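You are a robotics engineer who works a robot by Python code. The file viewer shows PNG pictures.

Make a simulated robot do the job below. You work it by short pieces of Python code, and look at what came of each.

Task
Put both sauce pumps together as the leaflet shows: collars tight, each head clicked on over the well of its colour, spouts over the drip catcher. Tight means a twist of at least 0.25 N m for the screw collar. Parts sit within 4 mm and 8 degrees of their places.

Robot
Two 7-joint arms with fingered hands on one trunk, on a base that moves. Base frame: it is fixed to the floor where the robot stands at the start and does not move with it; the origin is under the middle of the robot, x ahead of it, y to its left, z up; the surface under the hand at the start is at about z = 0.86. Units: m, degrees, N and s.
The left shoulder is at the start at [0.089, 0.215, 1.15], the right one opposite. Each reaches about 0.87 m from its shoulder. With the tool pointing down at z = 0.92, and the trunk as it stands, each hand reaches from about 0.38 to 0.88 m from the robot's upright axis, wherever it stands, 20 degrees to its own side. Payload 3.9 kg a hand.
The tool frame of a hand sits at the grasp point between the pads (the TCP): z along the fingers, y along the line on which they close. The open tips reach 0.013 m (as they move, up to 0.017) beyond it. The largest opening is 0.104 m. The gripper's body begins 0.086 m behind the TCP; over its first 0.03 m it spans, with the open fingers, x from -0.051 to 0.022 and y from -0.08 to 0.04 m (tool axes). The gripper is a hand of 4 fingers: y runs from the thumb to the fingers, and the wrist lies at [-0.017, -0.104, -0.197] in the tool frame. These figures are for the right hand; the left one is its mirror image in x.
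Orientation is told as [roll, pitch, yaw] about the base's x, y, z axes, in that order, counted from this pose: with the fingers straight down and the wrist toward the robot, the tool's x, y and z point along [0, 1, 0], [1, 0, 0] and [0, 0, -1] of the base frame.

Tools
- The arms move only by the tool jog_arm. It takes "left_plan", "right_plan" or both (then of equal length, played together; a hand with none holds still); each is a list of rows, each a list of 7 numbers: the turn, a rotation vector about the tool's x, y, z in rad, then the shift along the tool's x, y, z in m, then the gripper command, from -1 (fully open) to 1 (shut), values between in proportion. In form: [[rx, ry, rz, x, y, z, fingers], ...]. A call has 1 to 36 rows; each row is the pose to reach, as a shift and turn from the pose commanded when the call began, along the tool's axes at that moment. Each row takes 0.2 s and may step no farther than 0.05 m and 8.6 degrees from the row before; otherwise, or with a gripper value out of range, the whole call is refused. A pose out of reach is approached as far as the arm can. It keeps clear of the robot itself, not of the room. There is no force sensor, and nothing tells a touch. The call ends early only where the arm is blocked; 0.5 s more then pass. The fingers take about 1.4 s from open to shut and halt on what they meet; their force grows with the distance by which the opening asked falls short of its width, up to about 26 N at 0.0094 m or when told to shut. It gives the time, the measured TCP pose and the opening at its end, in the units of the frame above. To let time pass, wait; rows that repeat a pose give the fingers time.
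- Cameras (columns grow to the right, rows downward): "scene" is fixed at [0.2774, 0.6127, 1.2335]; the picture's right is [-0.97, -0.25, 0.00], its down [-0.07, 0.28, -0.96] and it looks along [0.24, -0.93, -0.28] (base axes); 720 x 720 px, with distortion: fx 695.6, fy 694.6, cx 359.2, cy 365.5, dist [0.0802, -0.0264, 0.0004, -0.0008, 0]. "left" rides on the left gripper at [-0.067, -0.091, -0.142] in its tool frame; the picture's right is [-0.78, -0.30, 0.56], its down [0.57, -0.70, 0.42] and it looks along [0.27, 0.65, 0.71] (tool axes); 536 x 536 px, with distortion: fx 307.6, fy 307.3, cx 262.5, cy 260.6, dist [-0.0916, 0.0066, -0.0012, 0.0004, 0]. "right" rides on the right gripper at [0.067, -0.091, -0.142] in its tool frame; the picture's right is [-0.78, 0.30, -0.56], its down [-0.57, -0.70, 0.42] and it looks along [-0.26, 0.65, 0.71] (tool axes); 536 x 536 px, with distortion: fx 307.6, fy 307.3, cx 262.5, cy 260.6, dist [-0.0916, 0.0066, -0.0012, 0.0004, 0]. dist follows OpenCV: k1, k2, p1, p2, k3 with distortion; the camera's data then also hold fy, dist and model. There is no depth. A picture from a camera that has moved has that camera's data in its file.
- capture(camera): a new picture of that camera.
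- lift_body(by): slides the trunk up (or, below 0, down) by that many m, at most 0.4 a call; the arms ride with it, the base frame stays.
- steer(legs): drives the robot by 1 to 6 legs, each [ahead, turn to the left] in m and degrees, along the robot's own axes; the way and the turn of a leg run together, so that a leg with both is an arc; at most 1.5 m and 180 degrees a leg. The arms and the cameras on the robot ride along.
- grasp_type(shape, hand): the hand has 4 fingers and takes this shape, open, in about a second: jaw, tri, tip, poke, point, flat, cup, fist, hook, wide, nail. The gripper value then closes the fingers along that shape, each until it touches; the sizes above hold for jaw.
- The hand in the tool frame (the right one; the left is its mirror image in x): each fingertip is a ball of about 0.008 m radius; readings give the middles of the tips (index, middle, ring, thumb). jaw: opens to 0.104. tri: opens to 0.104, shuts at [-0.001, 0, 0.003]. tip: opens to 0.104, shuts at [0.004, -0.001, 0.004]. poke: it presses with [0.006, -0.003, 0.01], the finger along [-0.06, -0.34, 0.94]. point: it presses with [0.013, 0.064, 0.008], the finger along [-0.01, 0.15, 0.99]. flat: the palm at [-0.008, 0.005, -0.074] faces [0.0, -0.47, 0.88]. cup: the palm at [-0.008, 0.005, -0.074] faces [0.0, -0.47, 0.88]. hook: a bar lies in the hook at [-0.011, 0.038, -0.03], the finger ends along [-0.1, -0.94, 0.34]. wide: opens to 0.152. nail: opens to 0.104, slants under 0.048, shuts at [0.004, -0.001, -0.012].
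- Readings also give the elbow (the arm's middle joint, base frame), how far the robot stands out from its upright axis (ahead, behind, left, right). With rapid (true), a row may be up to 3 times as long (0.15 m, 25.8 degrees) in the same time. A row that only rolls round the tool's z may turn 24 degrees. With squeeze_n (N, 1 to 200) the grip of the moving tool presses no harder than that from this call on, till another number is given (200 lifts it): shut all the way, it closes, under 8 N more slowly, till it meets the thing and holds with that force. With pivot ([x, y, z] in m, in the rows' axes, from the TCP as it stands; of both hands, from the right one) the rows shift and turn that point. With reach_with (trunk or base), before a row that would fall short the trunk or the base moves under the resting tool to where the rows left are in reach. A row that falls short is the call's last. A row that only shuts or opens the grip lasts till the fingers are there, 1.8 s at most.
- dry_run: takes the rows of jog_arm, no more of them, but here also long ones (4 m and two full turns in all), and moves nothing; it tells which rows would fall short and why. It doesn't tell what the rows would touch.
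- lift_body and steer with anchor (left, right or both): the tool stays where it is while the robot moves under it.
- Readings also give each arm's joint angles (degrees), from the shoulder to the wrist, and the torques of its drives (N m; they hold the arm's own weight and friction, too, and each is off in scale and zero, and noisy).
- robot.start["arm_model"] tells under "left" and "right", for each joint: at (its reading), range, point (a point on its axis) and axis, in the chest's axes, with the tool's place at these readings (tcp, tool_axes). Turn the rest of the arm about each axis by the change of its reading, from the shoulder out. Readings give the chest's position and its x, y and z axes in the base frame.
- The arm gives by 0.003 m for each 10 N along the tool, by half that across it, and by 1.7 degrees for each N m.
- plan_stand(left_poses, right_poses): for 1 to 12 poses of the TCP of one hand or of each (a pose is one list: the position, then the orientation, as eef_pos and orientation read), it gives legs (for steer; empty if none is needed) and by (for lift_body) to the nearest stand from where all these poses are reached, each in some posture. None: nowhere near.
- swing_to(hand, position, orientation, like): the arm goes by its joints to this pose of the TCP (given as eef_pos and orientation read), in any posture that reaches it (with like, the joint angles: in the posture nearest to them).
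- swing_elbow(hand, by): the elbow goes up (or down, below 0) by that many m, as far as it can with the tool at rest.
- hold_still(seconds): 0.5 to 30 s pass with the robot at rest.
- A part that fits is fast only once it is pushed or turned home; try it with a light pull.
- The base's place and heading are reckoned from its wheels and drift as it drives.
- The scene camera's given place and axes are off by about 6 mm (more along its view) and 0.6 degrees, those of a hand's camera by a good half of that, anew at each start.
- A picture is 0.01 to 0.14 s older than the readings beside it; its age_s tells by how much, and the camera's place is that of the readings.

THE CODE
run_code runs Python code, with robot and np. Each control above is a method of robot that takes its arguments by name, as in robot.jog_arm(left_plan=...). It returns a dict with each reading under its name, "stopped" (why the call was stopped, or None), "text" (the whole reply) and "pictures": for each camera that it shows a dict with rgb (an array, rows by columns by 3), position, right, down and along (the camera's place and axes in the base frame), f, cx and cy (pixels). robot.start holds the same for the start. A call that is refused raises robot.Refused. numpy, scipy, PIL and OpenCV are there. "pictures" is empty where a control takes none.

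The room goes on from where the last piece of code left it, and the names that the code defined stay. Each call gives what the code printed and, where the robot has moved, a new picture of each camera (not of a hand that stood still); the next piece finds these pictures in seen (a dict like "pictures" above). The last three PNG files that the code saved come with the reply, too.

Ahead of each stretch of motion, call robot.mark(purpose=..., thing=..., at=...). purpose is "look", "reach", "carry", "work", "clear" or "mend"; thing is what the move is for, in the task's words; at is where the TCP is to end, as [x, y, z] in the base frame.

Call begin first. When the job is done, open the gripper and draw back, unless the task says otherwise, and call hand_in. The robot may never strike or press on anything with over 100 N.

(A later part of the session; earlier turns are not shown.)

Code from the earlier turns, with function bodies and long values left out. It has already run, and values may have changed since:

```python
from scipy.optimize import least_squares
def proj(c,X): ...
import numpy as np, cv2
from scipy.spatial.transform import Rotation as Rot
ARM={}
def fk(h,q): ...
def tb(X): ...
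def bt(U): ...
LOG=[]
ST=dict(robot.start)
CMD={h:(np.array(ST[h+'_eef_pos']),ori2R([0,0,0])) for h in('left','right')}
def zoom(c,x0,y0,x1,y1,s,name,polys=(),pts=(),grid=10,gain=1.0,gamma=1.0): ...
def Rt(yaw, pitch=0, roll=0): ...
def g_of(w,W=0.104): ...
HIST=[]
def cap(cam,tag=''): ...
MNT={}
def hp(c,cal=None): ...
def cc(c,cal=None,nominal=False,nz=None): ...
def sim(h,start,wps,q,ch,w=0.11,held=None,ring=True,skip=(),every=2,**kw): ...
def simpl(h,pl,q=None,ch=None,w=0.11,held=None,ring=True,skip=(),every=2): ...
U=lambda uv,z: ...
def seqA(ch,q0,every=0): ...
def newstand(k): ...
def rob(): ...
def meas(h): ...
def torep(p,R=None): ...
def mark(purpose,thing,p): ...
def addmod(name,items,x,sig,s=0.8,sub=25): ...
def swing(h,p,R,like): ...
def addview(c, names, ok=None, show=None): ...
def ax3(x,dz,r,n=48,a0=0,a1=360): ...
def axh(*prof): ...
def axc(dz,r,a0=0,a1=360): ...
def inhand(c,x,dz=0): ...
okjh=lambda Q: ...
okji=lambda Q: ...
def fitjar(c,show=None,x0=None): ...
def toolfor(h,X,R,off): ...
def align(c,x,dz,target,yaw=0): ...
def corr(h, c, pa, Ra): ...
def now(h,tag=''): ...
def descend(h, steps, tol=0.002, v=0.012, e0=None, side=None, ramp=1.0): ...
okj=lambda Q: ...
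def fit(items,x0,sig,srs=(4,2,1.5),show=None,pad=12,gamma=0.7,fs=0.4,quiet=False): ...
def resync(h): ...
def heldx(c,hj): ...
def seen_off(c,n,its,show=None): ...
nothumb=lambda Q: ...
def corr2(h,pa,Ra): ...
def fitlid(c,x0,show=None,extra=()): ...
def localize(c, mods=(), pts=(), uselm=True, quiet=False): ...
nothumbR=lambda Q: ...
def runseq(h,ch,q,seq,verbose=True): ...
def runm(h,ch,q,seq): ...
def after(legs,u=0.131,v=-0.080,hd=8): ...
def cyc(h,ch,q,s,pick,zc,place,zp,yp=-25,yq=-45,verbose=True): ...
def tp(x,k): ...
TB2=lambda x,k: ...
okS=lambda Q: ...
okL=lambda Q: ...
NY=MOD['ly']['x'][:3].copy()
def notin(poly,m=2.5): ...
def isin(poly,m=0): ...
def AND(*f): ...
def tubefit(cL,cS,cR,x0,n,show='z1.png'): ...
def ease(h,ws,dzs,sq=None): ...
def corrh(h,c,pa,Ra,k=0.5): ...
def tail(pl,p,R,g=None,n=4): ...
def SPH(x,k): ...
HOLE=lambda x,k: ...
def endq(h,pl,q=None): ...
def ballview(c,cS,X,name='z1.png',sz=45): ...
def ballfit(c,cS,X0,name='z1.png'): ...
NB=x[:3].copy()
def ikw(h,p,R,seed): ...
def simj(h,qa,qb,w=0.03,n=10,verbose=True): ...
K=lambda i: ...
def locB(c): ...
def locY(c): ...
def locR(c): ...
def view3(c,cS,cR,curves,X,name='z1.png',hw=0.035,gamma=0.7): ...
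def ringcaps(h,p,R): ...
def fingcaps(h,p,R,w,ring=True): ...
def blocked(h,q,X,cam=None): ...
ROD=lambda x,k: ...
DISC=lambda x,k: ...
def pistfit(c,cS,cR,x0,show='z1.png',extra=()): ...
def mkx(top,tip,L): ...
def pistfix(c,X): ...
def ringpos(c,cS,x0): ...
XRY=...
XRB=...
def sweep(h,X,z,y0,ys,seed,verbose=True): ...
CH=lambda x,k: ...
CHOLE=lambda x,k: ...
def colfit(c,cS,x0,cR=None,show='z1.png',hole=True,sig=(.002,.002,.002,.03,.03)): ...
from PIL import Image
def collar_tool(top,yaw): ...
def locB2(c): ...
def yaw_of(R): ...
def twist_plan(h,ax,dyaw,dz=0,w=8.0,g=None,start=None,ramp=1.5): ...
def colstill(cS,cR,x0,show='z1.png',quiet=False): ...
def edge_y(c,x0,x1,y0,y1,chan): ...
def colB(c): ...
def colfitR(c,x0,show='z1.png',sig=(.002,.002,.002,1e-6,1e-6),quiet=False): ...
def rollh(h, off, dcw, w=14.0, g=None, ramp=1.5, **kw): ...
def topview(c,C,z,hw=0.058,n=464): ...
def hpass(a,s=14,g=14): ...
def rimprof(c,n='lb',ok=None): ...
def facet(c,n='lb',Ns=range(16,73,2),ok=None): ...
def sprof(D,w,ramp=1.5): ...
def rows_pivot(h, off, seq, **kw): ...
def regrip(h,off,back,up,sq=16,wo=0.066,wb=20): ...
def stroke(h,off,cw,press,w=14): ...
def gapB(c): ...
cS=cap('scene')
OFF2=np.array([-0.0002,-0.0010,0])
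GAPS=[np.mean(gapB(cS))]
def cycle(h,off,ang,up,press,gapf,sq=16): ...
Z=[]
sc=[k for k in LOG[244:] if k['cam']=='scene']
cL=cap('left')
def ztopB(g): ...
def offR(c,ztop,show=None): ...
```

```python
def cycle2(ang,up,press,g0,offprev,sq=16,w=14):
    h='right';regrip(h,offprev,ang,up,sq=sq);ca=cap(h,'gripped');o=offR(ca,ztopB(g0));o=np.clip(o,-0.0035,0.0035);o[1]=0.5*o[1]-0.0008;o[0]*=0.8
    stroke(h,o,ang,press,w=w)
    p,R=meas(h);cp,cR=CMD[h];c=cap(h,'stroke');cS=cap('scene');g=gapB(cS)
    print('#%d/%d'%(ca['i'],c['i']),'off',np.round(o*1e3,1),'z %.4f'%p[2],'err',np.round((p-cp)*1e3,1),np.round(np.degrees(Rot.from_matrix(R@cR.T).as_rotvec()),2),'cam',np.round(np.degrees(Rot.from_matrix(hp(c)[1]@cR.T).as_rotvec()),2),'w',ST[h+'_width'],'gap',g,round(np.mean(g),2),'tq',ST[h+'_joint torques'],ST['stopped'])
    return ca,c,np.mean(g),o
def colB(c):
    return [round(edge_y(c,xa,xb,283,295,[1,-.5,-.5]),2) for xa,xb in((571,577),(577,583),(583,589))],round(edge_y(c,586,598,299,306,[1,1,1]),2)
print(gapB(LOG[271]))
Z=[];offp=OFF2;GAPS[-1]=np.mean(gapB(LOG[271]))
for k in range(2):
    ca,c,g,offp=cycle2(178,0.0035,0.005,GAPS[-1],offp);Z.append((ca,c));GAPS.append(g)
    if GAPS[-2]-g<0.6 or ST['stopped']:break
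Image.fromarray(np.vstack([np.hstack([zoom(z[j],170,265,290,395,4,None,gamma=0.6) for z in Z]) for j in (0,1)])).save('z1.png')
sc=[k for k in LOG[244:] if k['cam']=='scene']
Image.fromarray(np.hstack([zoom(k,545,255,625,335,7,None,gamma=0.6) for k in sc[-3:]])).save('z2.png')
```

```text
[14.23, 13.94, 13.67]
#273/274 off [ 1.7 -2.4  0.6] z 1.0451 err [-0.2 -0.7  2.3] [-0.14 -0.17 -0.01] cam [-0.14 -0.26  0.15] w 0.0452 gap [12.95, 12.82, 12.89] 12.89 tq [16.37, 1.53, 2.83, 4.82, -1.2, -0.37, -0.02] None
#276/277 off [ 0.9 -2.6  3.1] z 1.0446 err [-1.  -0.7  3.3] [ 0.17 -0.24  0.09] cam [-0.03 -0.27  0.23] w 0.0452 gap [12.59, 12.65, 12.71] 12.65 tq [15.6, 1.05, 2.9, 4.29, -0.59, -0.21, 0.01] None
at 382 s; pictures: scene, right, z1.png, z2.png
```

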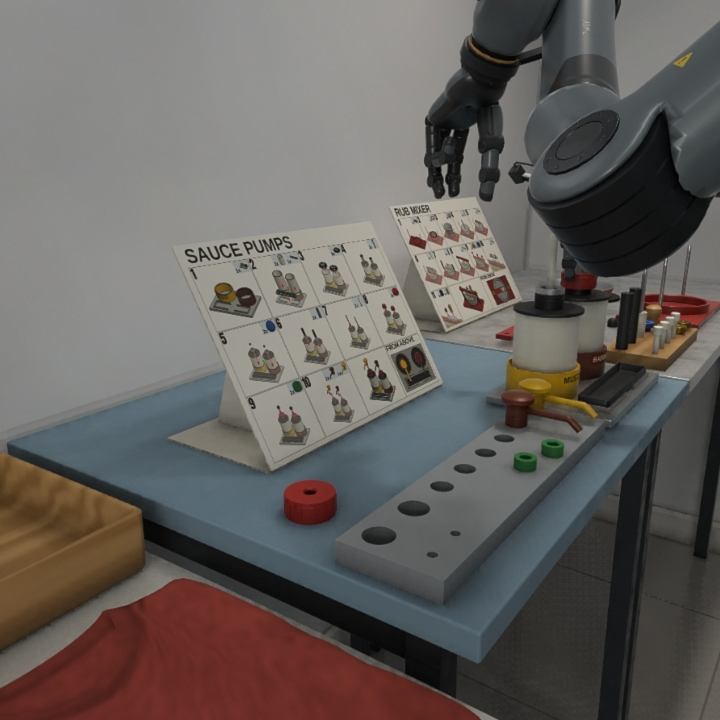

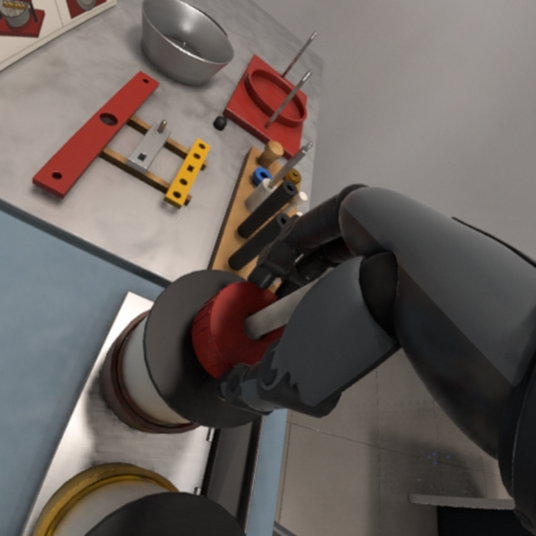

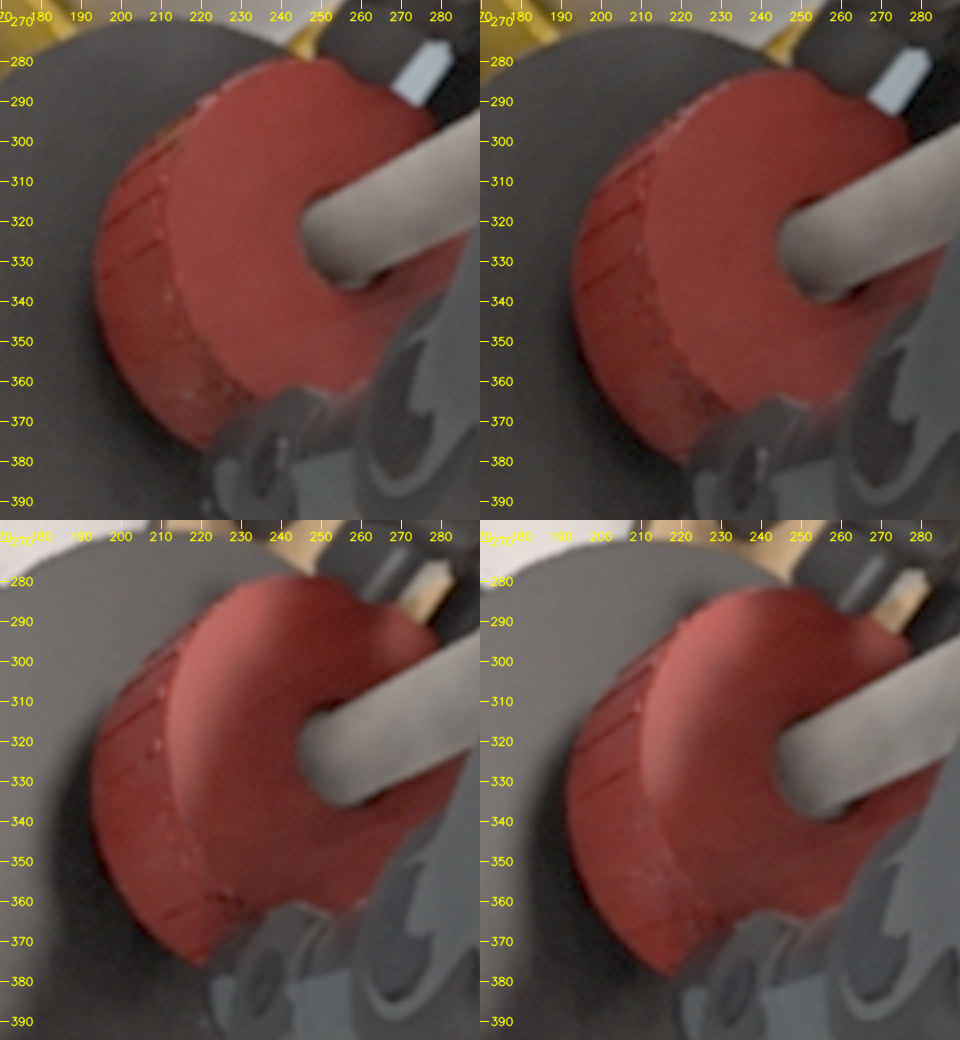

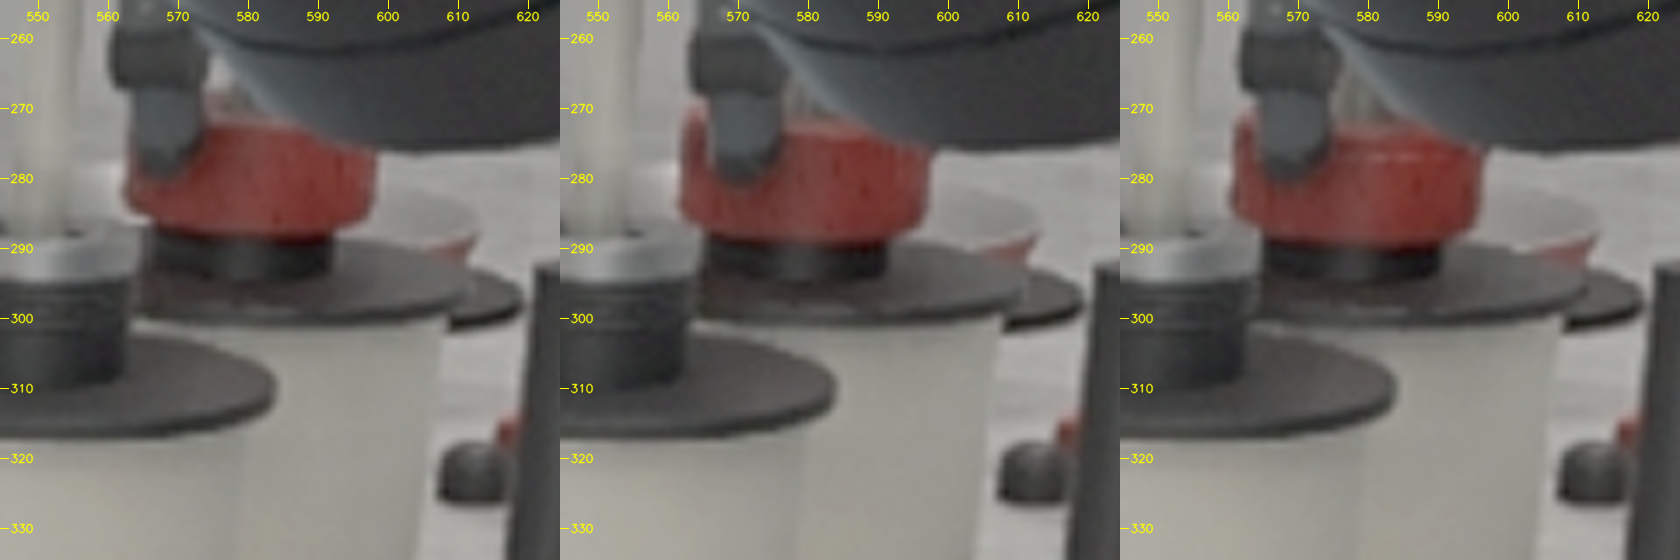

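```python
def JT(h,q):
    p,R,pts,axs=fk(h,np.array(q,float));J=np.r_[np.cross(axs,p-pts).T,axs.T]
    return np.c_[J[:3].T@R,J[3:].T@R]   # joint torque per unit tool-frame force, moment
np.set_printoptions(linewidth=160)
print(np.round(JT('right',ST['right_joint angles']),3))
for r in HIST[-16:]:
    print(r['t'],np.round(r['right_joint angles']),r['right_joint torques'],r['right_orientation'],r['right_eef_pos'])
```

```text
[[ 0.367 -0.106 -0.56  -0.184  0.937 -0.297]
 [ 0.002  0.662 -0.082 -0.694  0.09   0.714]
 [ 0.047  0.124 -0.089  0.714  0.209  0.668]
 [ 0.129 -0.282 -0.242  0.371  0.696 -0.614]
 [-0.076 -0.143  0.151  0.879 -0.477 -0.011]
 [ 0.202 -0.086  0.029  0.392  0.735 -0.554]
 [ 0.035  0.013 -0.01  -0.     0.602  0.799]]
321.3 [ 55.  25. -28.  50.  81. -88. -80.] [20.91, 5.22, 4.24, 5.84, -0.07, 0.19, -0.05] [-0.1, 0.1, 57.4] [0.2214, -0.5993, 1.0562]
321.9 [ 56.  25. -28.  50.  81. -88. -80.] [20.91, 5.04, 4.05, 5.54, -0.16, 0.13, -0.09] [-0.1, 0.1, 57.4] [0.2202, -0.5985, 1.0541]
323.0 [ 56.  25. -28.  50.  81. -88. -80.] [19.94, 6.13, 4.09, 5.63, -0.35, 0.05, 0.03] [-0.1, 0.0, 57.4] [0.2207, -0.5981, 1.054]
326.5 [  47.    4.  -30.   56.   -7. -107.  108.] [17.63, 1.92, 2.25, 6.63, -1.68, -0.22, -0.01] [0.1, -0.2, -120.7] [0.2201, -0.6025, 1.0533]
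332.0 [ 58.  29. -38.  50.  90. -84. -80.] [20.25, 5.92, 4.86, 5.37, 0.0, 0.03, 0.02] [0.1, 0.0, 57.4] [0.2214, -0.5982, 1.0544]
335.8 [  48.    5.  -33.   56.   -4. -107.  110.] [16.21, 1.73, 2.63, 4.88, -1.16, -0.42, 0.04] [0.1, -0.3, -120.4] [0.2209, -0.6023, 1.0508]
341.0 [ 58.  29. -39.  50.  91. -84. -80.] [20.34, 6.72, 4.75, 4.3, -0.24, -0.04, -0.02] [0.1, -0.1, 57.4] [0.2209, -0.5993, 1.0519]
344.9 [  48.    5.  -33.   56.   -4. -107.  110.] [16.35, 0.68, 2.34, 5.65, -0.93, -0.3, -0.07] [0.0, -0.2, -120.5] [0.2192, -0.6032, 1.0513]
350.1 [ 58.  30. -40.  50.  92. -83. -80.] [20.44, 6.24, 5.27, 4.38, -0.1, 0.06, 0.0] [-0.1, 0.0, 57.4] [0.2203, -0.5989, 1.0499]
354.0 [  48.    6.  -35.   56.   -1. -107.  111.] [16.97, 1.42, 2.36, 4.95, -1.15, -0.13, 0.05] [0.1, -0.2, -120.3] [0.2208, -0.5993, 1.049]
359.3 [ 59.  30. -42.  49.  94. -82. -80.] [20.47, 5.17, 5.01, 4.56, 0.1, 0.12, -0.01] [0.2, -0.1, 57.4] [0.2198, -0.5995, 1.0502]
363.2 [  48.    7.  -37.   57.    1. -107.  112.] [15.64, 0.44, 2.53, 4.8, -0.8, -0.52, -0.03] [0.2, -0.3, -120.3] [0.2206, -0.6023, 1.0466]
368.9 [ 60.  30. -43.  48.  94. -82. -81.] [20.91, 6.27, 5.56, 4.54, 0.0, -0.05, 0.04] [0.3, 0.1, 57.5] [0.2209, -0.6, 1.0479]
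372.7 [  48.    9.  -38.   59.    2. -107.  112.] [16.37, 1.53, 2.83, 4.82, -1.2, -0.37, -0.02] [0.1, -0.1, -120.4] [0.2153, -0.6017, 1.0454]
378.2 [ 60.  31. -44.  49.  96. -81. -81.] [21.23, 5.56, 5.05, 4.33, 0.04, 0.0, 0.03] [0.0, -0.1, 57.6] [0.2211, -0.5985, 1.0475]
382.1 [  48.   10.  -39.   59.    4. -107.  113.] [15.6, 1.05, 2.9, 4.29, -0.59, -0.21, 0.01] [0.0, 0.2, -120.3] [0.2158, -0.6028, 1.0449]
at 382 s; pictures: none, as the robot has not moved
```

```python
def rep(h,tag=''):
    p,R=meas(h);cp,cR=CMD[h];c=cap(h,tag);pc,Rc=hp(c)
    print(tag,'#%d'%c['i'],'err',np.round((p-cp)*1e3,1),np.round((pc-cp)*1e3,1),np.round(np.degrees(Rot.from_matrix(R@cR.T).as_rotvec()),2),'cam',np.round(np.degrees(Rot.from_matrix(Rc@cR.T).as_rotvec()),2),'w',ST[h+'_width'],'tq',ST[h+'_joint torques'],'q',np.round(ST[h+'_joint angles']))
    return c
c0=rep('right','before')
rows_pivot('right',offp,[(0,0.001,1),(0,0.003,1),(0,0.005,1)],squeeze_n=200)
c1=rep('right','pressed')
rows_pivot('right',offp,[(a,0,1) for a in sprof(15,4,1)])
c2=rep('right','twisted');cS=cap('scene');print(gapB(cS))
Image.fromarray(np.hstack([zoom(k,170,255,300,420,4.5,None,gamma=0.6) for k in (c0,c1,c2)])).save('z1.png')
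```

```text
before #279 err [-1.  -0.7  3.3] [0.9 0.9 4.1] [ 0.17 -0.24  0.09] cam [-0.03 -0.27  0.23] w 0.0452 tq [15.6, 1.05, 2.9, 4.29, -0.59, -0.21, 0.01] q [  48.   10.  -39.   59.    4. -107.  113.]
pressed #280 err [-0.  -0.3  8.6] [-0.7  0.6  8.8] [-0.19 -0.26  0.09] cam [-0.16 -0.3   0.2 ] w 0.0416 tq [11.27, 0.5, 2.36, 2.91, 0.34, 0.18, -0.01] q [  48.    9.  -39.   58.    4. -107.  113.]
twisted #281 err [0.8 0.2 8.1] [-0.1  0.5  8.5] [-0.36 -0.07  0.29] cam [-0.48 -0.17  0.39] w 0.0404 tq [11.85, 0.29, 2.24, 2.72, 0.76, 0.18, 0.06] q [  54.    4.  -36.   45.    6. -110.  124.]
[12.79, 12.59, 12.56]
at 384 s; pictures: scene, right, z1.png
```

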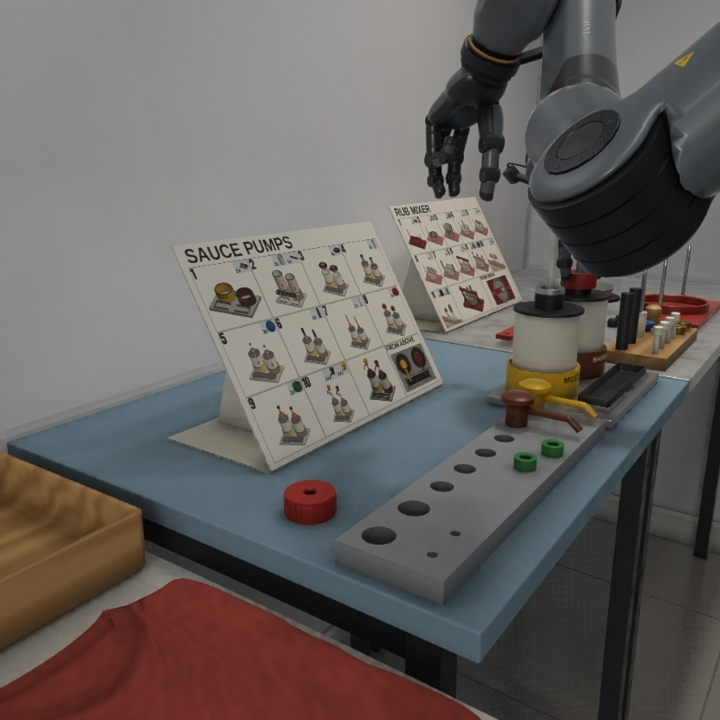

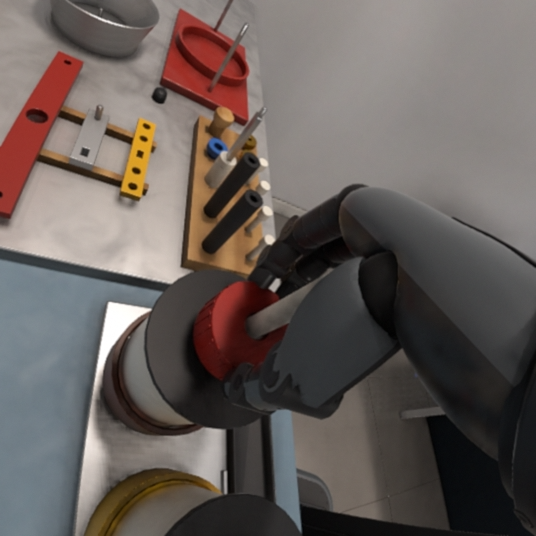

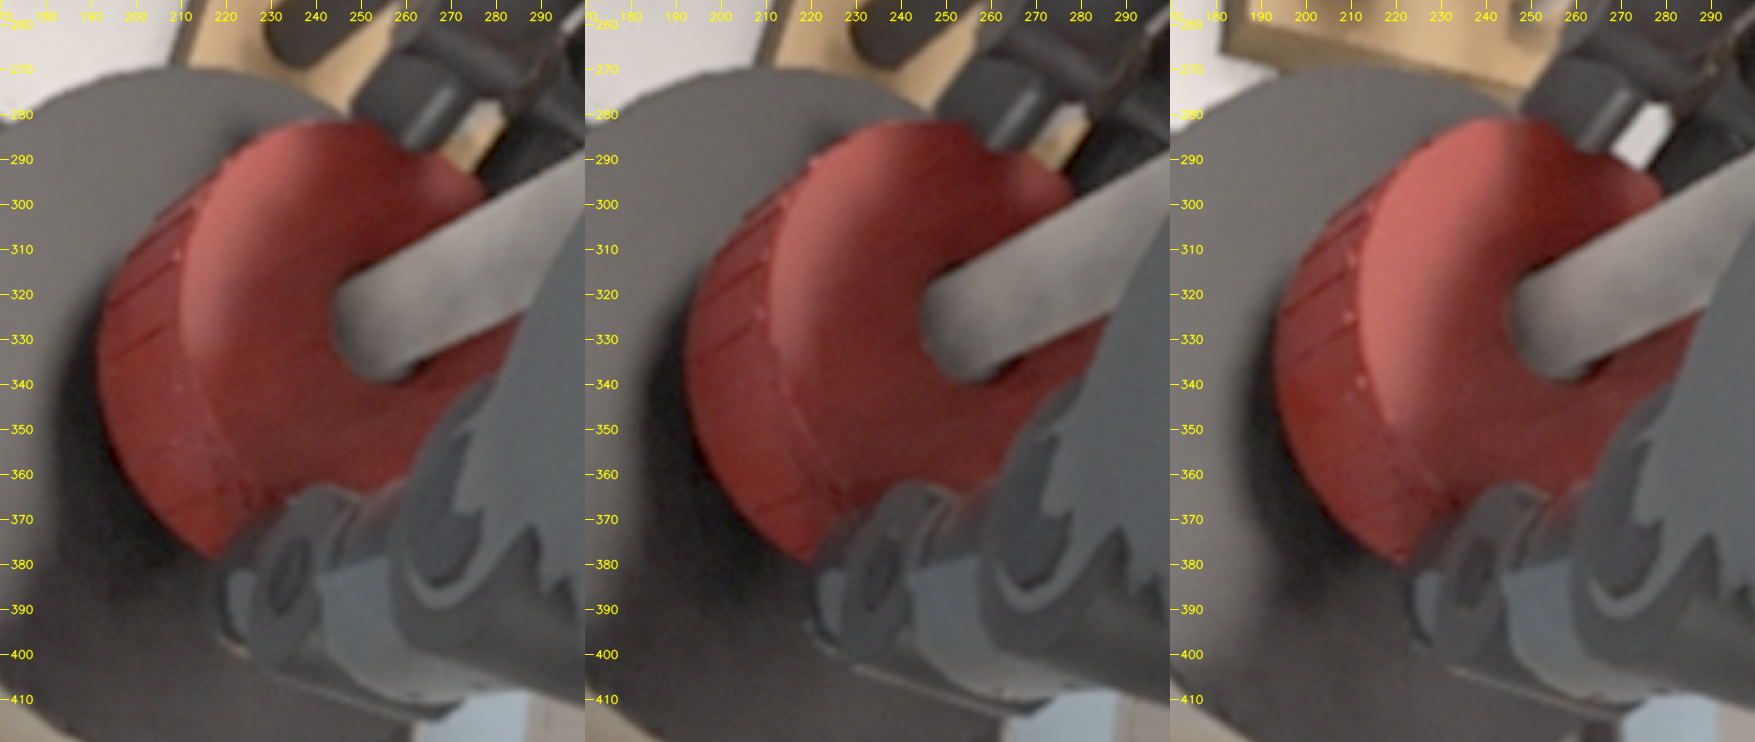

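```python
T281=np.array(ST['right_joint torques']);Q281=np.array(ST['right_joint angles'])
g=g_of(0.066)
s=[(0,-0.004,1),(0,-0.008,1),(0,-0.008,g)]+[(-a,-0.008,g) for a in sprof(95,20)]+[(-95,-0.008,1)]
rows_pivot('right',offp,s,squeeze_n=200)
c0=rep('right','gripped');o=offR(c0,ztopB(12.65),show='z2.png');print(np.round(o*1e3,1))
o=np.clip(o,-0.0035,0.0035);o[1]=0.5*o[1]-0.0008;o[0]*=0.8;offp=o
rows_pivot('right',offp,[(0,d,1) for d in sprof(0.014,0.004,1)])
c1=rep('right','pressed')
print(np.round(JT('right',ST['right_joint angles']),3))
Image.fromarray(np.hstack([zoom(k,170,255,300,420,4.5,None,gamma=0.6) for k in (c0,c1)])).save('z1.png')
```

```text
gripped #283 err [-0.5 -0.1  0.1] [-0.1 -0.8 -0.5] [-0.17  0.13 -0.11] cam [-0.15 -0.07 -0.04] w 0.0476 tq [16.32, 3.94, 6.77, 5.65, -1.5, 0.55, 0.03] q [ 36.  37. -46.  92.  23. -66.  51.]
[ 2.6 -2.  -0.4]
pressed #284 err [-0.3 -0.2 13.1] [-0.9 -0.5 11.3] [-0.55 -0.46 -0.21] cam [-0.5  -0.42 -0.14] w 0.0416 tq [7.41, 2.0, 1.13, 1.38, 0.9, -0.31, -0.04] q [ 36.  37. -46.  91.  22. -65.  51.]
[[ 0.169  0.35  -0.562 -0.956 -0.01  -0.293]
 [-0.62   0.095 -0.04  -0.161 -0.818  0.553]
 [-0.169  0.245 -0.353 -0.551  0.539  0.637]
 [ 0.391 -0.073 -0.272 -0.453  0.448 -0.771]
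 [ 0.119 -0.119  0.117  0.708  0.706 -0.007]
 [ 0.172  0.115 -0.076 -0.625  0.623 -0.47 ]
 [ 0.035  0.013 -0.01  -0.     0.602  0.799]]
at 390 s; pictures: scene, right, z2.png, z1.png
```

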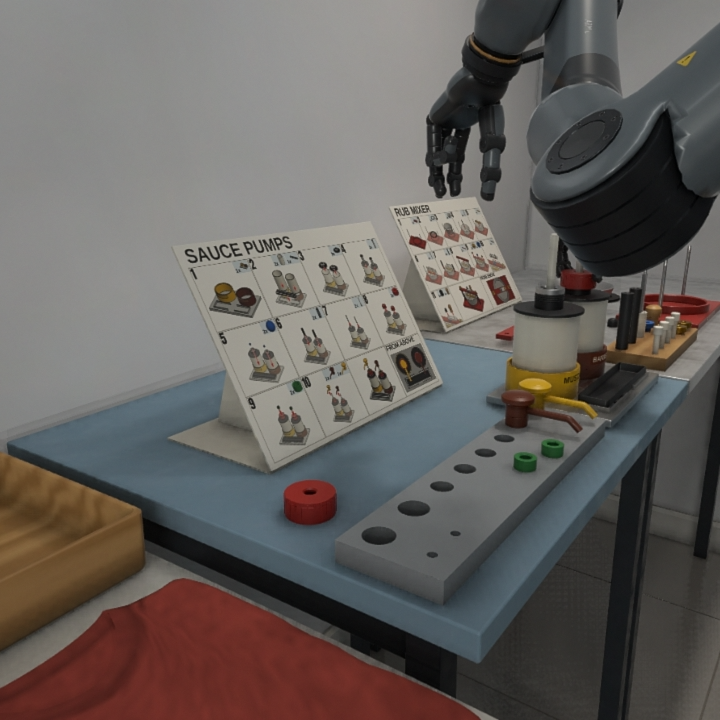

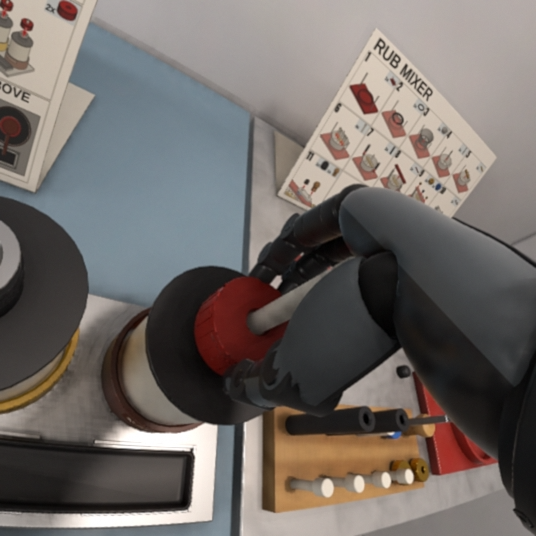

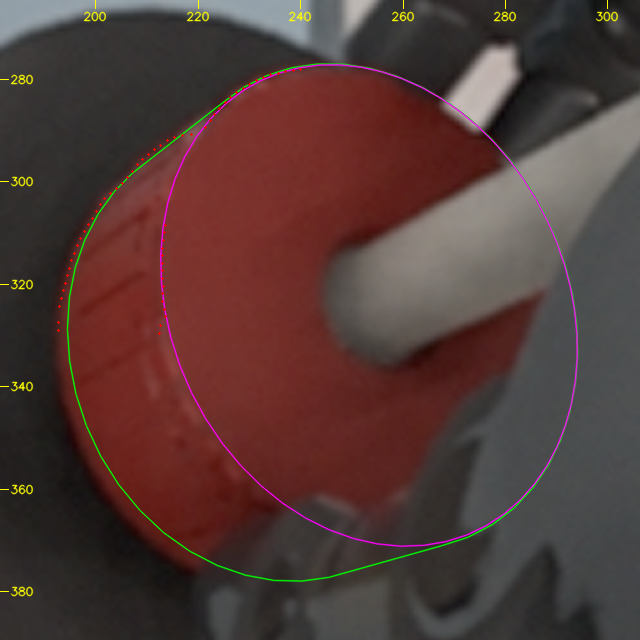

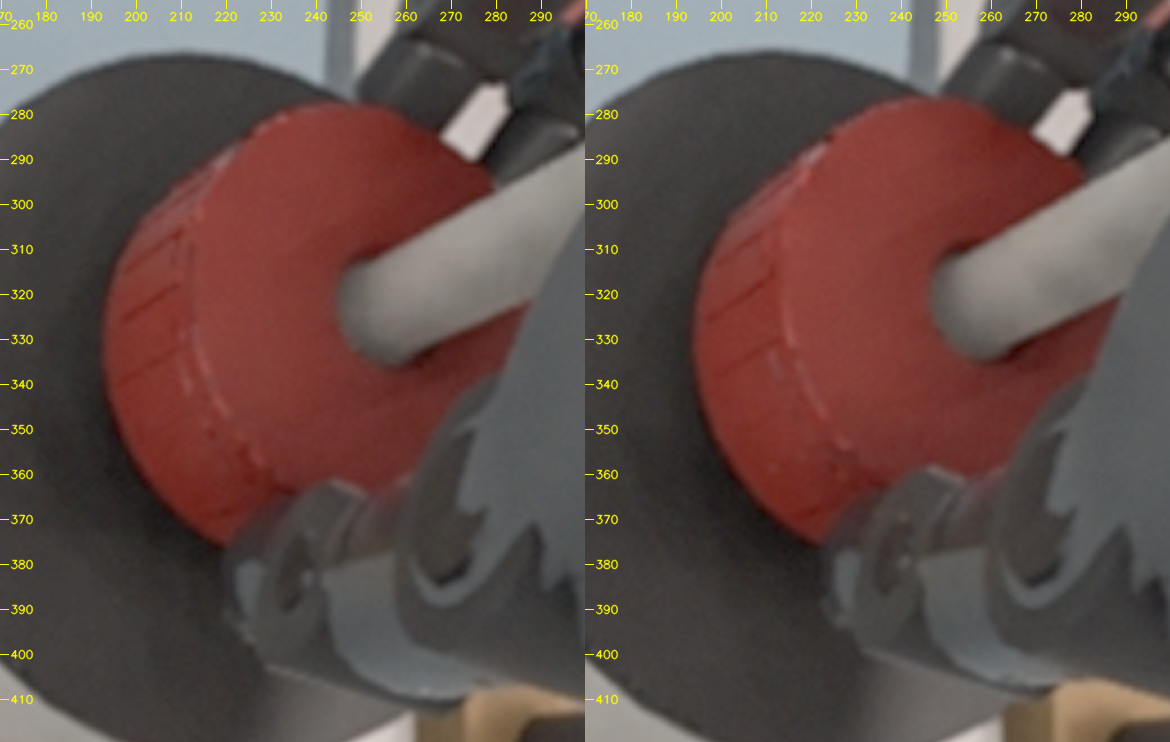

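```python
T283=np.array([16.32, 3.94, 6.77, 5.65, -1.5, 0.55, 0.03])
r=rows_pivot('right',offp,[(0,d,1) for d in sprof(0.007,0.004,1)])
c1=rep('right','pressed');T1=np.array(ST['right_joint torques'])
if not r['stopped']:
    rows_pivot('right',offp,[(a,0,1) for a in sprof(50,6,1)])
    c2=rep('right','twisted');cS=cap('scene');print(gapB(cS))
    print(np.round(JT('right',ST['right_joint angles']),3))
    Image.fromarray(np.hstack([zoom(k,170,255,300,420,4.5,None,gamma=0.6) for k in (c1,c2)])).save('z1.png')
```

```text
pressed #285 err [-0.1 -0.5 18.8] [ 0.1 -0.6 19.1] [-0.75 -0.55 -0.21] cam [-0.62 -0.74 -0.13] w 0.0419 tq [2.8, 0.94, -2.25, -0.59, 2.12, -0.67, -0.16] q [ 36.  36. -46.  90.  22. -65.  51.]
twisted #286 err [ 1.  -0.3 18.6] [ 1.9  0.9 19.1] [-0.8  -0.74  0.89] cam [-0.69 -0.79  0.95] w 0.0413 tq [2.78, 1.25, 0.77, -1.62, 2.58, -0.8, 0.09] q [ 40.  20. -44.  76.   4. -93.  91.]
[12.98, 11.83, 10.59]
[[ 0.379  0.107 -0.559 -0.635  0.714 -0.294]
 [-0.339  0.55  -0.053 -0.703 -0.376  0.604]
 [-0.006  0.234 -0.196  0.295  0.619  0.728]
 [ 0.231 -0.238 -0.27   0.019  0.758 -0.652]
 [-0.003 -0.16   0.154  0.998 -0.052 -0.031]
 [ 0.22  -0.015 -0.011  0.023  0.798 -0.602]
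 [ 0.035  0.013 -0.01  -0.     0.602  0.799]]
at 393 s; pictures: scene, right, z1.png
```

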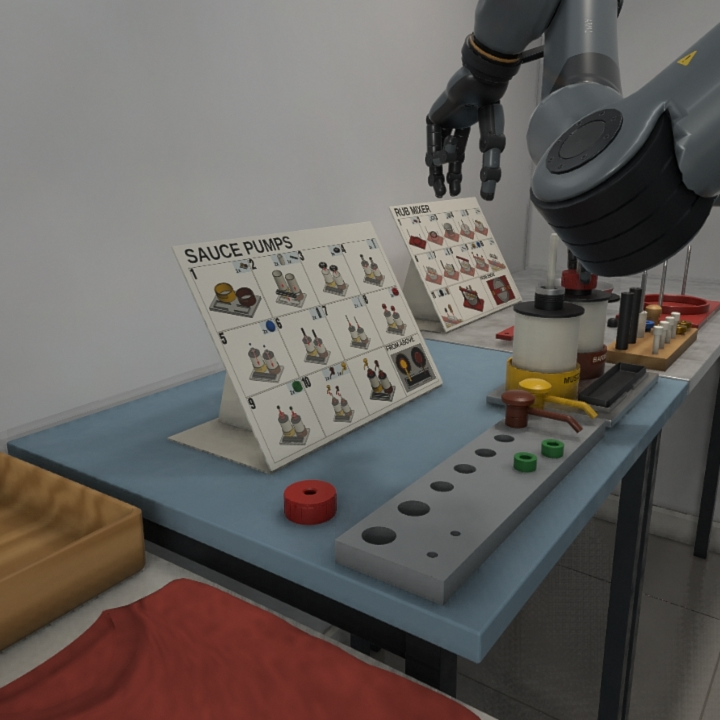

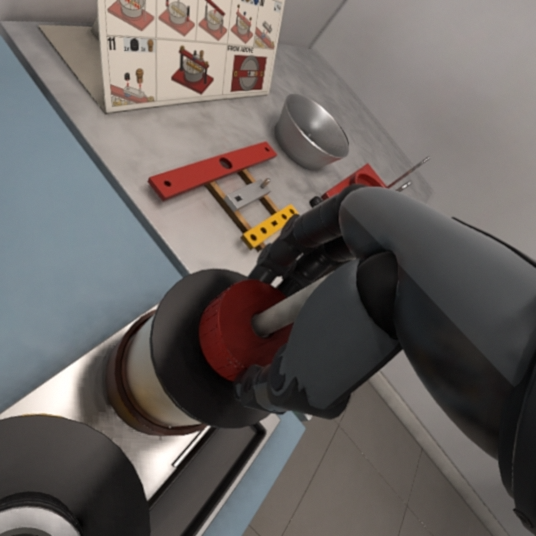

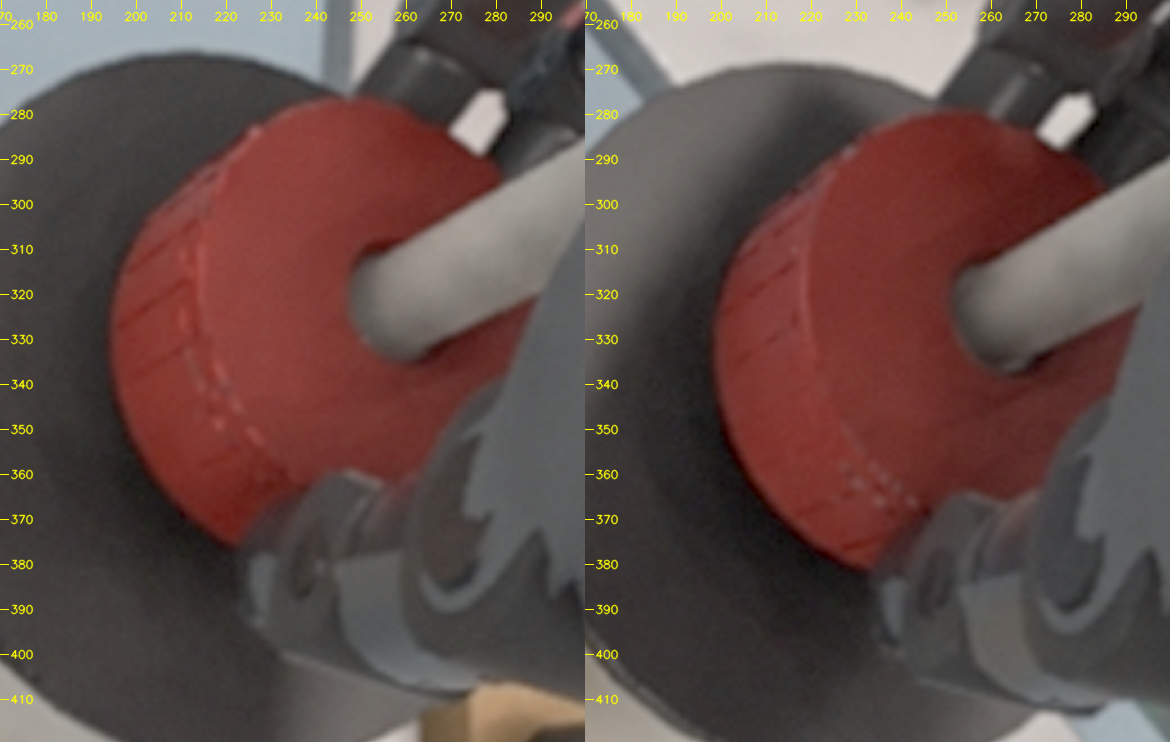

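```python
print(len(HIST), HIST[0]['t'], [k for k in HIST[-1].keys()])
sc=[k for k in LOG[244:] if k['cam']=='scene']
Image.fromarray(np.hstack([zoom(k,535,250,645,410,5,None,gamma=0.6) for k in sc[-3:]])).save('z2.png')
```

```text
166 7.1 ['stopped', 'text', 't', 'left_eef_pos', 'left_orientation', 'left_width', 'left_shape', 'left_fingertips', 'left_joint angles', 'left_joint torques', 'left_elbow', 'right_eef_pos', 'right_orientation', 'right_width', 'right_shape', 'right_fingertips', 'right_joint angles', 'right_joint torques', 'right_elbow', "right joints allow a turn about the tool's z of", 'trunk travel left (down, up)', 'robot x, y, heading', 'stands out', 'chest position', 'chest axes']
at 393 s; pictures: z2.png
```

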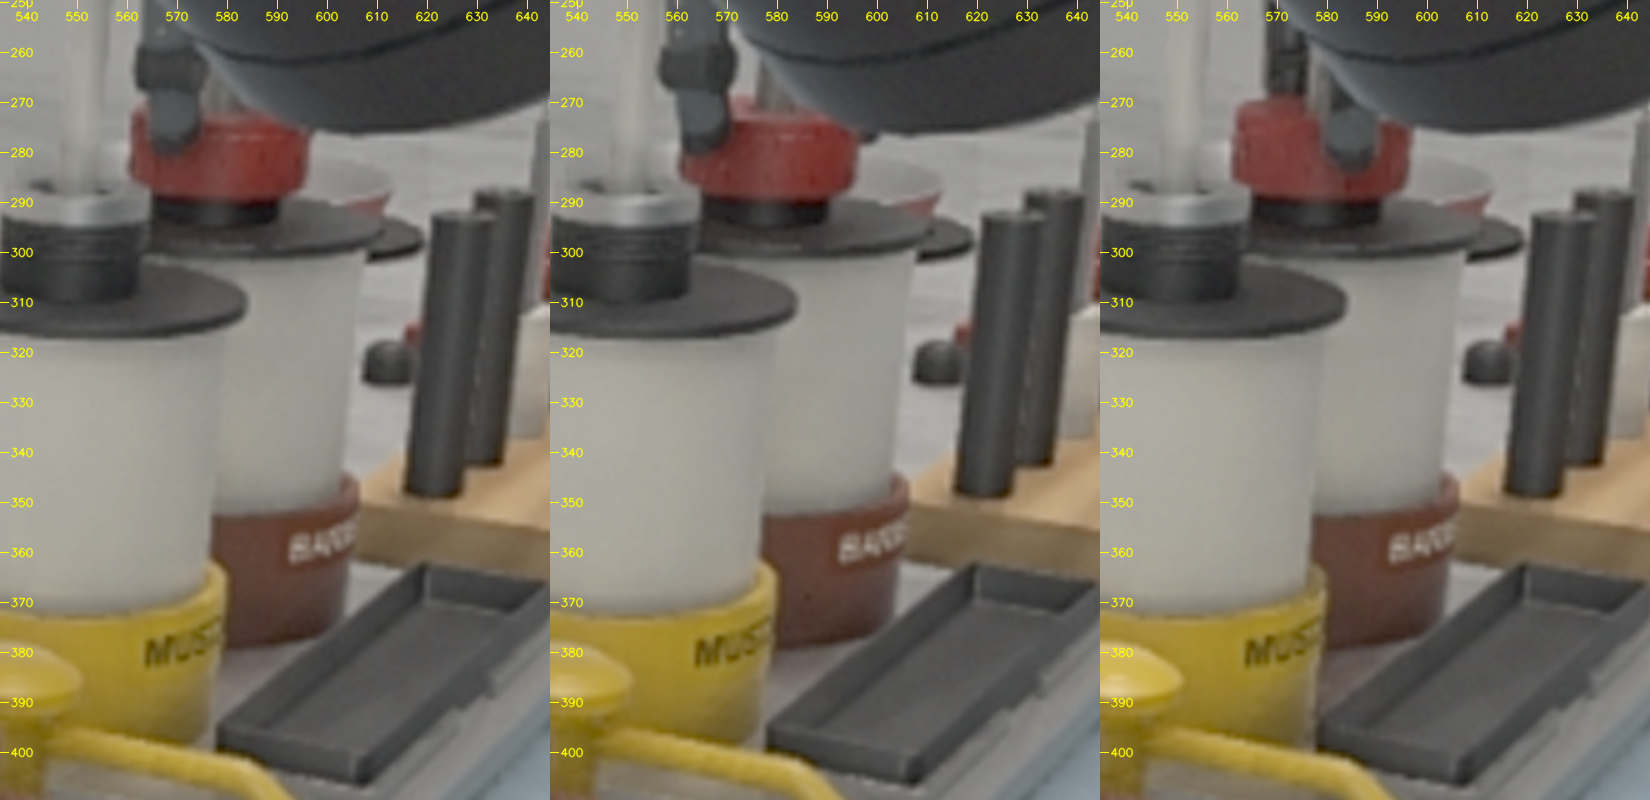

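```python
def linkframes(h,q):
    m=ARM[h];R=np.eye(3);t=np.zeros(3);out=[];pts=[];axs=[];d=np.radians(np.array(q)-m['at'])
    for i in range(7):
        pts.append(R@m['pt'][i]+t);axs.append(R@m['ax'][i]);K=m['K'][i];Ri=np.eye(3)+np.sin(d[i])*K+(1-np.cos(d[i]))*K@K
        t=R@(m['pt'][i]-Ri@m['pt'][i])+t;R=R@Ri;out.append(R.copy())
    return out,np.array(pts),np.array(axs)
def gfeat(h,q):
    Rs,pts,axs=linkframes(h,q);F=np.zeros((7,21));up=np.array([0,0,1.])
    for j in range(7):
        w=np.cross(up,axs[j])
        for i in range(j,7):F[j,3*i:3*i+3]=w@Rs[i]
    return F   # first moments per link (masses folded in)
def gfit(h,tmax=None,sel=None):
    D=[];last=None
    for r in HIST:
        if h+'_joint torques' not in r or (tmax and r['t']>tmax) or (sel and not sel(r)):continue
        q=np.array(r[h+'_joint angles'])
        if last is not None and np.abs(q-last).max()<1:continue
        last=q;D.append((q,np.array(r[h+'_joint torques'])))
    F=np.array([gfeat(h,q) for q,_ in D]);Tq=np.array([t for _,t in D]);sg=np.array([.6,.5,.4,.4,.12,.1,.04])
    f=lambda z:np.r_[(((F@z[:21])*(1+z[21:28])+z[28:35]-Tq)/sg).ravel(),z[:21]/30,z[21:28]/0.06,z[28:35]/sg]
    s=least_squares(f,np.zeros(35),loss='soft_l1');z=s.x;res=((F@z[:21])*(1+z[21:28])+z[28:35]-Tq)
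    print(h,len(D),'res',np.round(1.48*np.median(np.abs(res),0),3),'scale',np.round(z[21:28],2),'zero',np.round(z[28:35],2))
    return z
GZ={'right':gfit('right',sel=lambda r:r['t']<333 or r['t'] in(341.0,350.1,359.3,368.9,378.2)),'left':gfit('left',sel=lambda r:not 305<r['t']<311)}
def wrench(h,q,tq,verbose=True):
    z=GZ[h];d=(np.array(tq)-z[28:35])/(1+z[21:28])-gfeat(h,q)@z[:21];A=JT(h,q);sg=np.array([.7,.6,.45,.4,.13,.1,.04]);pr=np.array([8,8,60,.15,.15,2])
    Hh=(A/sg[:,None]).T@(A/sg[:,None])+np.diag(1/pr**2);w=np.linalg.solve(Hh,(A/sg[:,None]).T@(d/sg));sd=np.sqrt(np.diag(np.linalg.inv(Hh)))
    if verbose:print('F',np.round(w[:3],1),'M',np.round(w[3:5],2),'T %.2f +- %.2f'%(w[5],sd[5]),'res',np.round((d-A@w)/sg,1))
    return w
for r in HIST:
    if r['t']>320:print(r['t'],round(r['right_orientation'][2]+20.6),end=' ');wrench('right',r['right_joint angles'],r['right_joint torques'])
```

```text
right 23 res [0.596 0.623 0.164 0.265 0.095 0.097 0.042] scale [ 0.03 -0.02 -0.02  0.01  0.01 -0.01 -0.  ] zero [ 0.39  0.35 -0.06  0.16 -0.   -0.   -0.01]
left 93 res [0.427 0.356 0.434 0.385 0.135 0.121 0.046] scale [-0.02 -0.39  0.3  -0.02  0.02 -0.04  0.01] zero [-0.18  0.67 -0.98  0.12 -0.08 -0.02  0.09]
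321.3 78 F [-0.8  0.3  0.3] M [0.03 0.02] T -0.06 +- 0.09 res [ 0.6 -0.4 -0.2 -0.4 -0.1 -0.1  0. ]
321.9 78 F [-0.8  0.2  0.9] M [0.04 0.03] T -0.11 +- 0.09 res [ 1.  -0.7 -0.2 -0.8 -0.2 -0.1  0. ]
323.0 78 F [-0.1 -0.8  0.6] M [0.04 0.01] T 0.04 +- 0.09 res [ 0.  -0.1 -0.2  0.3 -0.2 -0.   0. ]
326.5 -100 F [0.1 0.8 0.7] M [-0.02  0.02] T -0.05 +- 0.09 res [-0.5 -0.1  0.1  0.3 -0.2  0.   0. ]
332.0 78 F [ 0.3  0.4 -0.2] M [ 0.03 -0.01] T -0.00 +- 0.09 res [-0.4  0.3 -0.2  0.8 -0.1  0.1  0. ]
335.8 -100 F [-0.5  0.9  3.9] M [-0.02 -0.02] T 0.11 +- 0.09 res [ 0.5 -0.7  0.4 -0.8 -0.2 -0.  -0. ]
341.0 78 F [ 0.2 -1.   0.2] M [-0.02  0.  ] T -0.03 +- 0.09 res [ 0.3  0.2 -0.4 -0.3  0.2  0.  -0. ]
344.9 -100 F [-0.8 -0.8  3.4] M [-0.   -0.01] T 0.00 +- 0.09 res [ 0.1 -0.4  0.4 -0.3 -0.1 -0.  -0. ]
350.1 78 F [-0.1 -0.4 -0.1] M [-0.03 -0.  ] T -0.00 +- 0.09 res [-0.  -0.   0.3 -0.3  0.1 -0.  -0. ]
354.0 -100 F [0.7 0.2 4. ] M [-0.05 -0.02] T 0.08 +- 0.09 res [ 0.8 -0.6 -0.4 -1.1 -0.2 -0.  -0. ]
359.3 78 F [-0.3  1.   0.6] M [0.01 0.01] T -0.03 +- 0.09 res [ 0.2 -0.3  0.1 -0.3 -0.1 -0.   0. ]
363.2 -100 F [-1.7 -1.   4.3] M [-0.06 -0.01] T 0.10 +- 0.09 res [ 0.2 -1.1  0.2 -0.9 -0.5 -0.  -0. ]
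368.9 78 F [ 0.5 -0.2 -1.4] M [-0.01 -0.  ] T 0.01 +- 0.09 res [-0.3 -0.1  0.4  0.1 -0.1 -0.  -0. ]
372.7 -100 F [-0.5  0.4  3.5] M [-0.06 -0.01] T 0.03 +- 0.09 res [ 0.2 -0.9 -0.  -0.8 -0.4 -0.  -0. ]
378.2 78 F [ 0.2  0.5 -0.5] M [0.05 0.02] T -0.02 +- 0.09 res [ 0.6 -0.4 -0.5 -0.2 -0.2 -0.1  0.1]
382.1 -100 F [-0.2 -0.6  5.9] M [ 0.   -0.04] T 0.12 +- 0.09 res [ 0.7 -0.6  0.4 -1.   0.  -0.  -0.1]
382.9 -100 F [ 0.7 -0.5 13. ] M [-0.02 -0.  ] T 0.12 +- 0.09 res [-0.1 -0.7  0.5 -0.4 -0.3  0.  -0. ]
384.3 -114 F [-0.3 -1.3 13.9] M [ 0.04 -0.05] T 0.31 +- 0.09 res [ 0.8 -0.2  0.7 -0.7  0.2  0.  -0.1]
388.7 -20 F [0.8 0.2 0.2] M [-0.02 -0.04] T 0.01 +- 0.09 res [-0.2 -0.4 -0.1  0.1 -0.3 -0.1  0. ]
390.0 -20 F [ 2.7  1.2 17.5] M [0.07 0.05] T -0.01 +- 0.09 res [ 0.4 -0.5  0.9 -0.6  0.6 -0.1 -0.1]
391.0 -20 F [ 4.   1.6 26.7] M [0.08 0.06] T -0.12 +- 0.09 res [ 0.8 -0.3  0.8 -0.6  0.8 -0.1 -0.1]
393.4 -69 F [-0.8 -0.3 25.5] M [ 0.13 -0.04] T 0.50 +- 0.09 res [ 1.1 -0.4  1.2 -0.8  0.7 -0.1 -0.1]
at 393 s; pictures: none, as the robot has not moved
```

```python
cref=LOG[286]
def camat(h,p,R):
    Rm,tm=MNT[h];k=dict(cc(cref if h=='right' else LOG[243],nominal=True));Rc=R@Rm.T
    k['position']=p+R@tm;k['right'],k['down'],k['along']=Rc[:,0],Rc[:,1],Rc[:,2];return k
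k=camat('right',*hp(cref));print(proj(k,NB),proj(cc(cref),NB))
pts={'rodB':XRB[:3],'rodY':XRY[:3],'headY':XRY[:3]+[0,0,0.05],'colB':NB,'colY':NY}
for P,yaw,pitch in (([0.10,-0.66,1.16],15,0),([0.12,-0.62,1.18],15,0),([0.15,-0.62,1.2],10,0),([0.15,-0.66,1.2],25,0),([0.12,-0.62,1.16],10,-15),([0.12,-0.62,1.16],10,15)):
    p=bt(P);R=Rt(yaw,pitch);k=camat('right',p,R);q,e=ikw('right',p,R,np.array([10,30,-10,120,40,-80,0.]))
    print(P,yaw,pitch,np.round(q),round(e,4),{n:np.round(proj(k,X)).astype(int).tolist() for n,X in pts.items()},round(np.linalg.norm(k['position']-NY),3))
```

```text
[247.7042 329.4639] [246.181 330.173]
[0.1, -0.66, 1.16] 15 0 [-10.  43.  29. 124.  72. -91. -27.] 0.0001 {'rodB': [-656687, -277740], 'rodY': [87716, 21051], 'headY': [5819, 1903], 'colB': [-4770, -1277], 'colY': [-7625121880583, -1143895477747]} 0.561
[0.12, -0.62, 1.18] 15 0 [ -7.  41.  25. 130.  69. -93. -19.] 0.0 {'rodB': [-7679, -3180], 'rodY': [44299927, 10466297], 'headY': [104580, 31392], 'colB': [-580, -1], 'colY': [-481057, -69329]} 0.538
[0.15, -0.62, 1.2] 10 0 [ -1.  42.  22. 129.  64. -95. -11.] 0.0 {'rodB': [-1557, -418], 'rodY': [-49756869422, -8818376390], 'headY': [1139028, 271398], 'colB': [-323, 114], 'colY': [-52987, -4459]} 0.522
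[0.15, -0.66, 1.2] 25 0 [  4.  47.  24. 116.  77. -97. -30.] 0.0 {'rodB': [-90869, -25328], 'rodY': [400359, 47205], 'headY': [13574, 2502], 'colB': [-1985, -142], 'colY': [-77942187, -3150230]} 0.56
[0.12, -0.62, 1.16] 10 -15 [-19.  34.  29. 133.  71. -76. -26.] 0.0001 {'rodB': [-144896, -80446], 'rodY': [186882, 63129], 'headY': [8360, 3545], 'colB': [-2134, -737], 'colY': [-340456459, -79759617]} 0.535
[0.12, -0.62, 1.16] 10 15 [  -1.   45.   15.  127.   60. -102.   -9.] 0.0 {'rodB': [-2173, -732], 'rodY': [4214034599, 832335514], 'headY': [212189, 55932], 'colB': [-338, 95], 'colY': [-105592, -10638]} 0.5
at 393 s; pictures: none, as the robot has not moved
```

```python
def camat(h,p,R):
    Rm,tm=MNT[h];k=dict(cc(cref if h=='right' else LOG[243],nominal=True));Rc=R@Rm.T
    k['position']=p+R@tm;k['right'],k['down'],k['along']=Rc[:,0],Rc[:,1],Rc[:,2];k['_R']=Rc.T;return k
for P,yaw,pitch in (([0.10,-0.66,1.16],15,0),([0.12,-0.62,1.18],15,0),([0.15,-0.62,1.2],10,0),([0.15,-0.66,1.2],25,0),([0.12,-0.62,1.16],10,15),([0.12,-0.62,1.18],20,15),([0.12,-0.62,1.18],20,25)):
    p=bt(P);R=Rt(yaw,pitch);k=camat('right',p,R);q,e=ikw('right',p,R,np.array([10,30,-10,120,40,-80,0.]))
    print(P,yaw,pitch,np.round(q),round(e,4),{n:np.round(proj(k,X)).astype(int).tolist() for n,X in pts.items()},round(np.linalg.norm(k['position']-NY),3))
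```

```text
[0.1, -0.66, 1.16] 15 0 [-10.  43.  29. 124.  72. -91. -27.] 0.0001 {'rodB': [270, 87], 'rodY': [203, 16], 'headY': [220, -20], 'colB': [238, 131], 'colY': [179, 68]} 0.561
[0.12, -0.62, 1.18] 15 0 [ -7.  41.  25. 130.  69. -93. -19.] 0.0 {'rodB': [275, 122], 'rodY': [206, 50], 'headY': [224, 15], 'colB': [242, 162], 'colY': [182, 98]} 0.538
[0.15, -0.62, 1.2] 10 0 [ -1.  42.  22. 129.  64. -95. -11.] 0.0 {'rodB': [239, 127], 'rodY': [162, 53], 'headY': [177, 17], 'colB': [210, 169], 'colY': [143, 105]} 0.522
[0.15, -0.66, 1.2] 25 0 [  4.  47.  24. 116.  77. -97. -30.] 0.0 {'rodB': [269, 137], 'rodY': [213, 66], 'headY': [230, 35], 'colB': [238, 175], 'colY': [189, 110]} 0.56
[0.12, -0.62, 1.16] 10 15 [  -1.   45.   15.  127.   60. -102.   -9.] 0.0 {'rodB': [307, 44], 'rodY': [222, -46], 'headY': [241, -94], 'colB': [271, 94], 'colY': [198, 18]} 0.5
[0.12, -0.62, 1.18] 20 15 [   2.   48.   16.  126.   68. -105.  -17.] 0.0 {'rodB': [334, 86], 'rodY': [268, -3], 'headY': [289, -41], 'colB': [295, 126], 'colY': [240, 50]} 0.523
[0.12, -0.62, 1.18] 20 25 [   8.   50.    9.  123.   65. -112.  -13.] 0.0 {'rodB': [368, 49], 'rodY': [298, -54], 'headY': [322, -99], 'colB': [325, 92], 'colY': [267, 6]} 0.504
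at 393 s; pictures: none, as the robot has not moved
```

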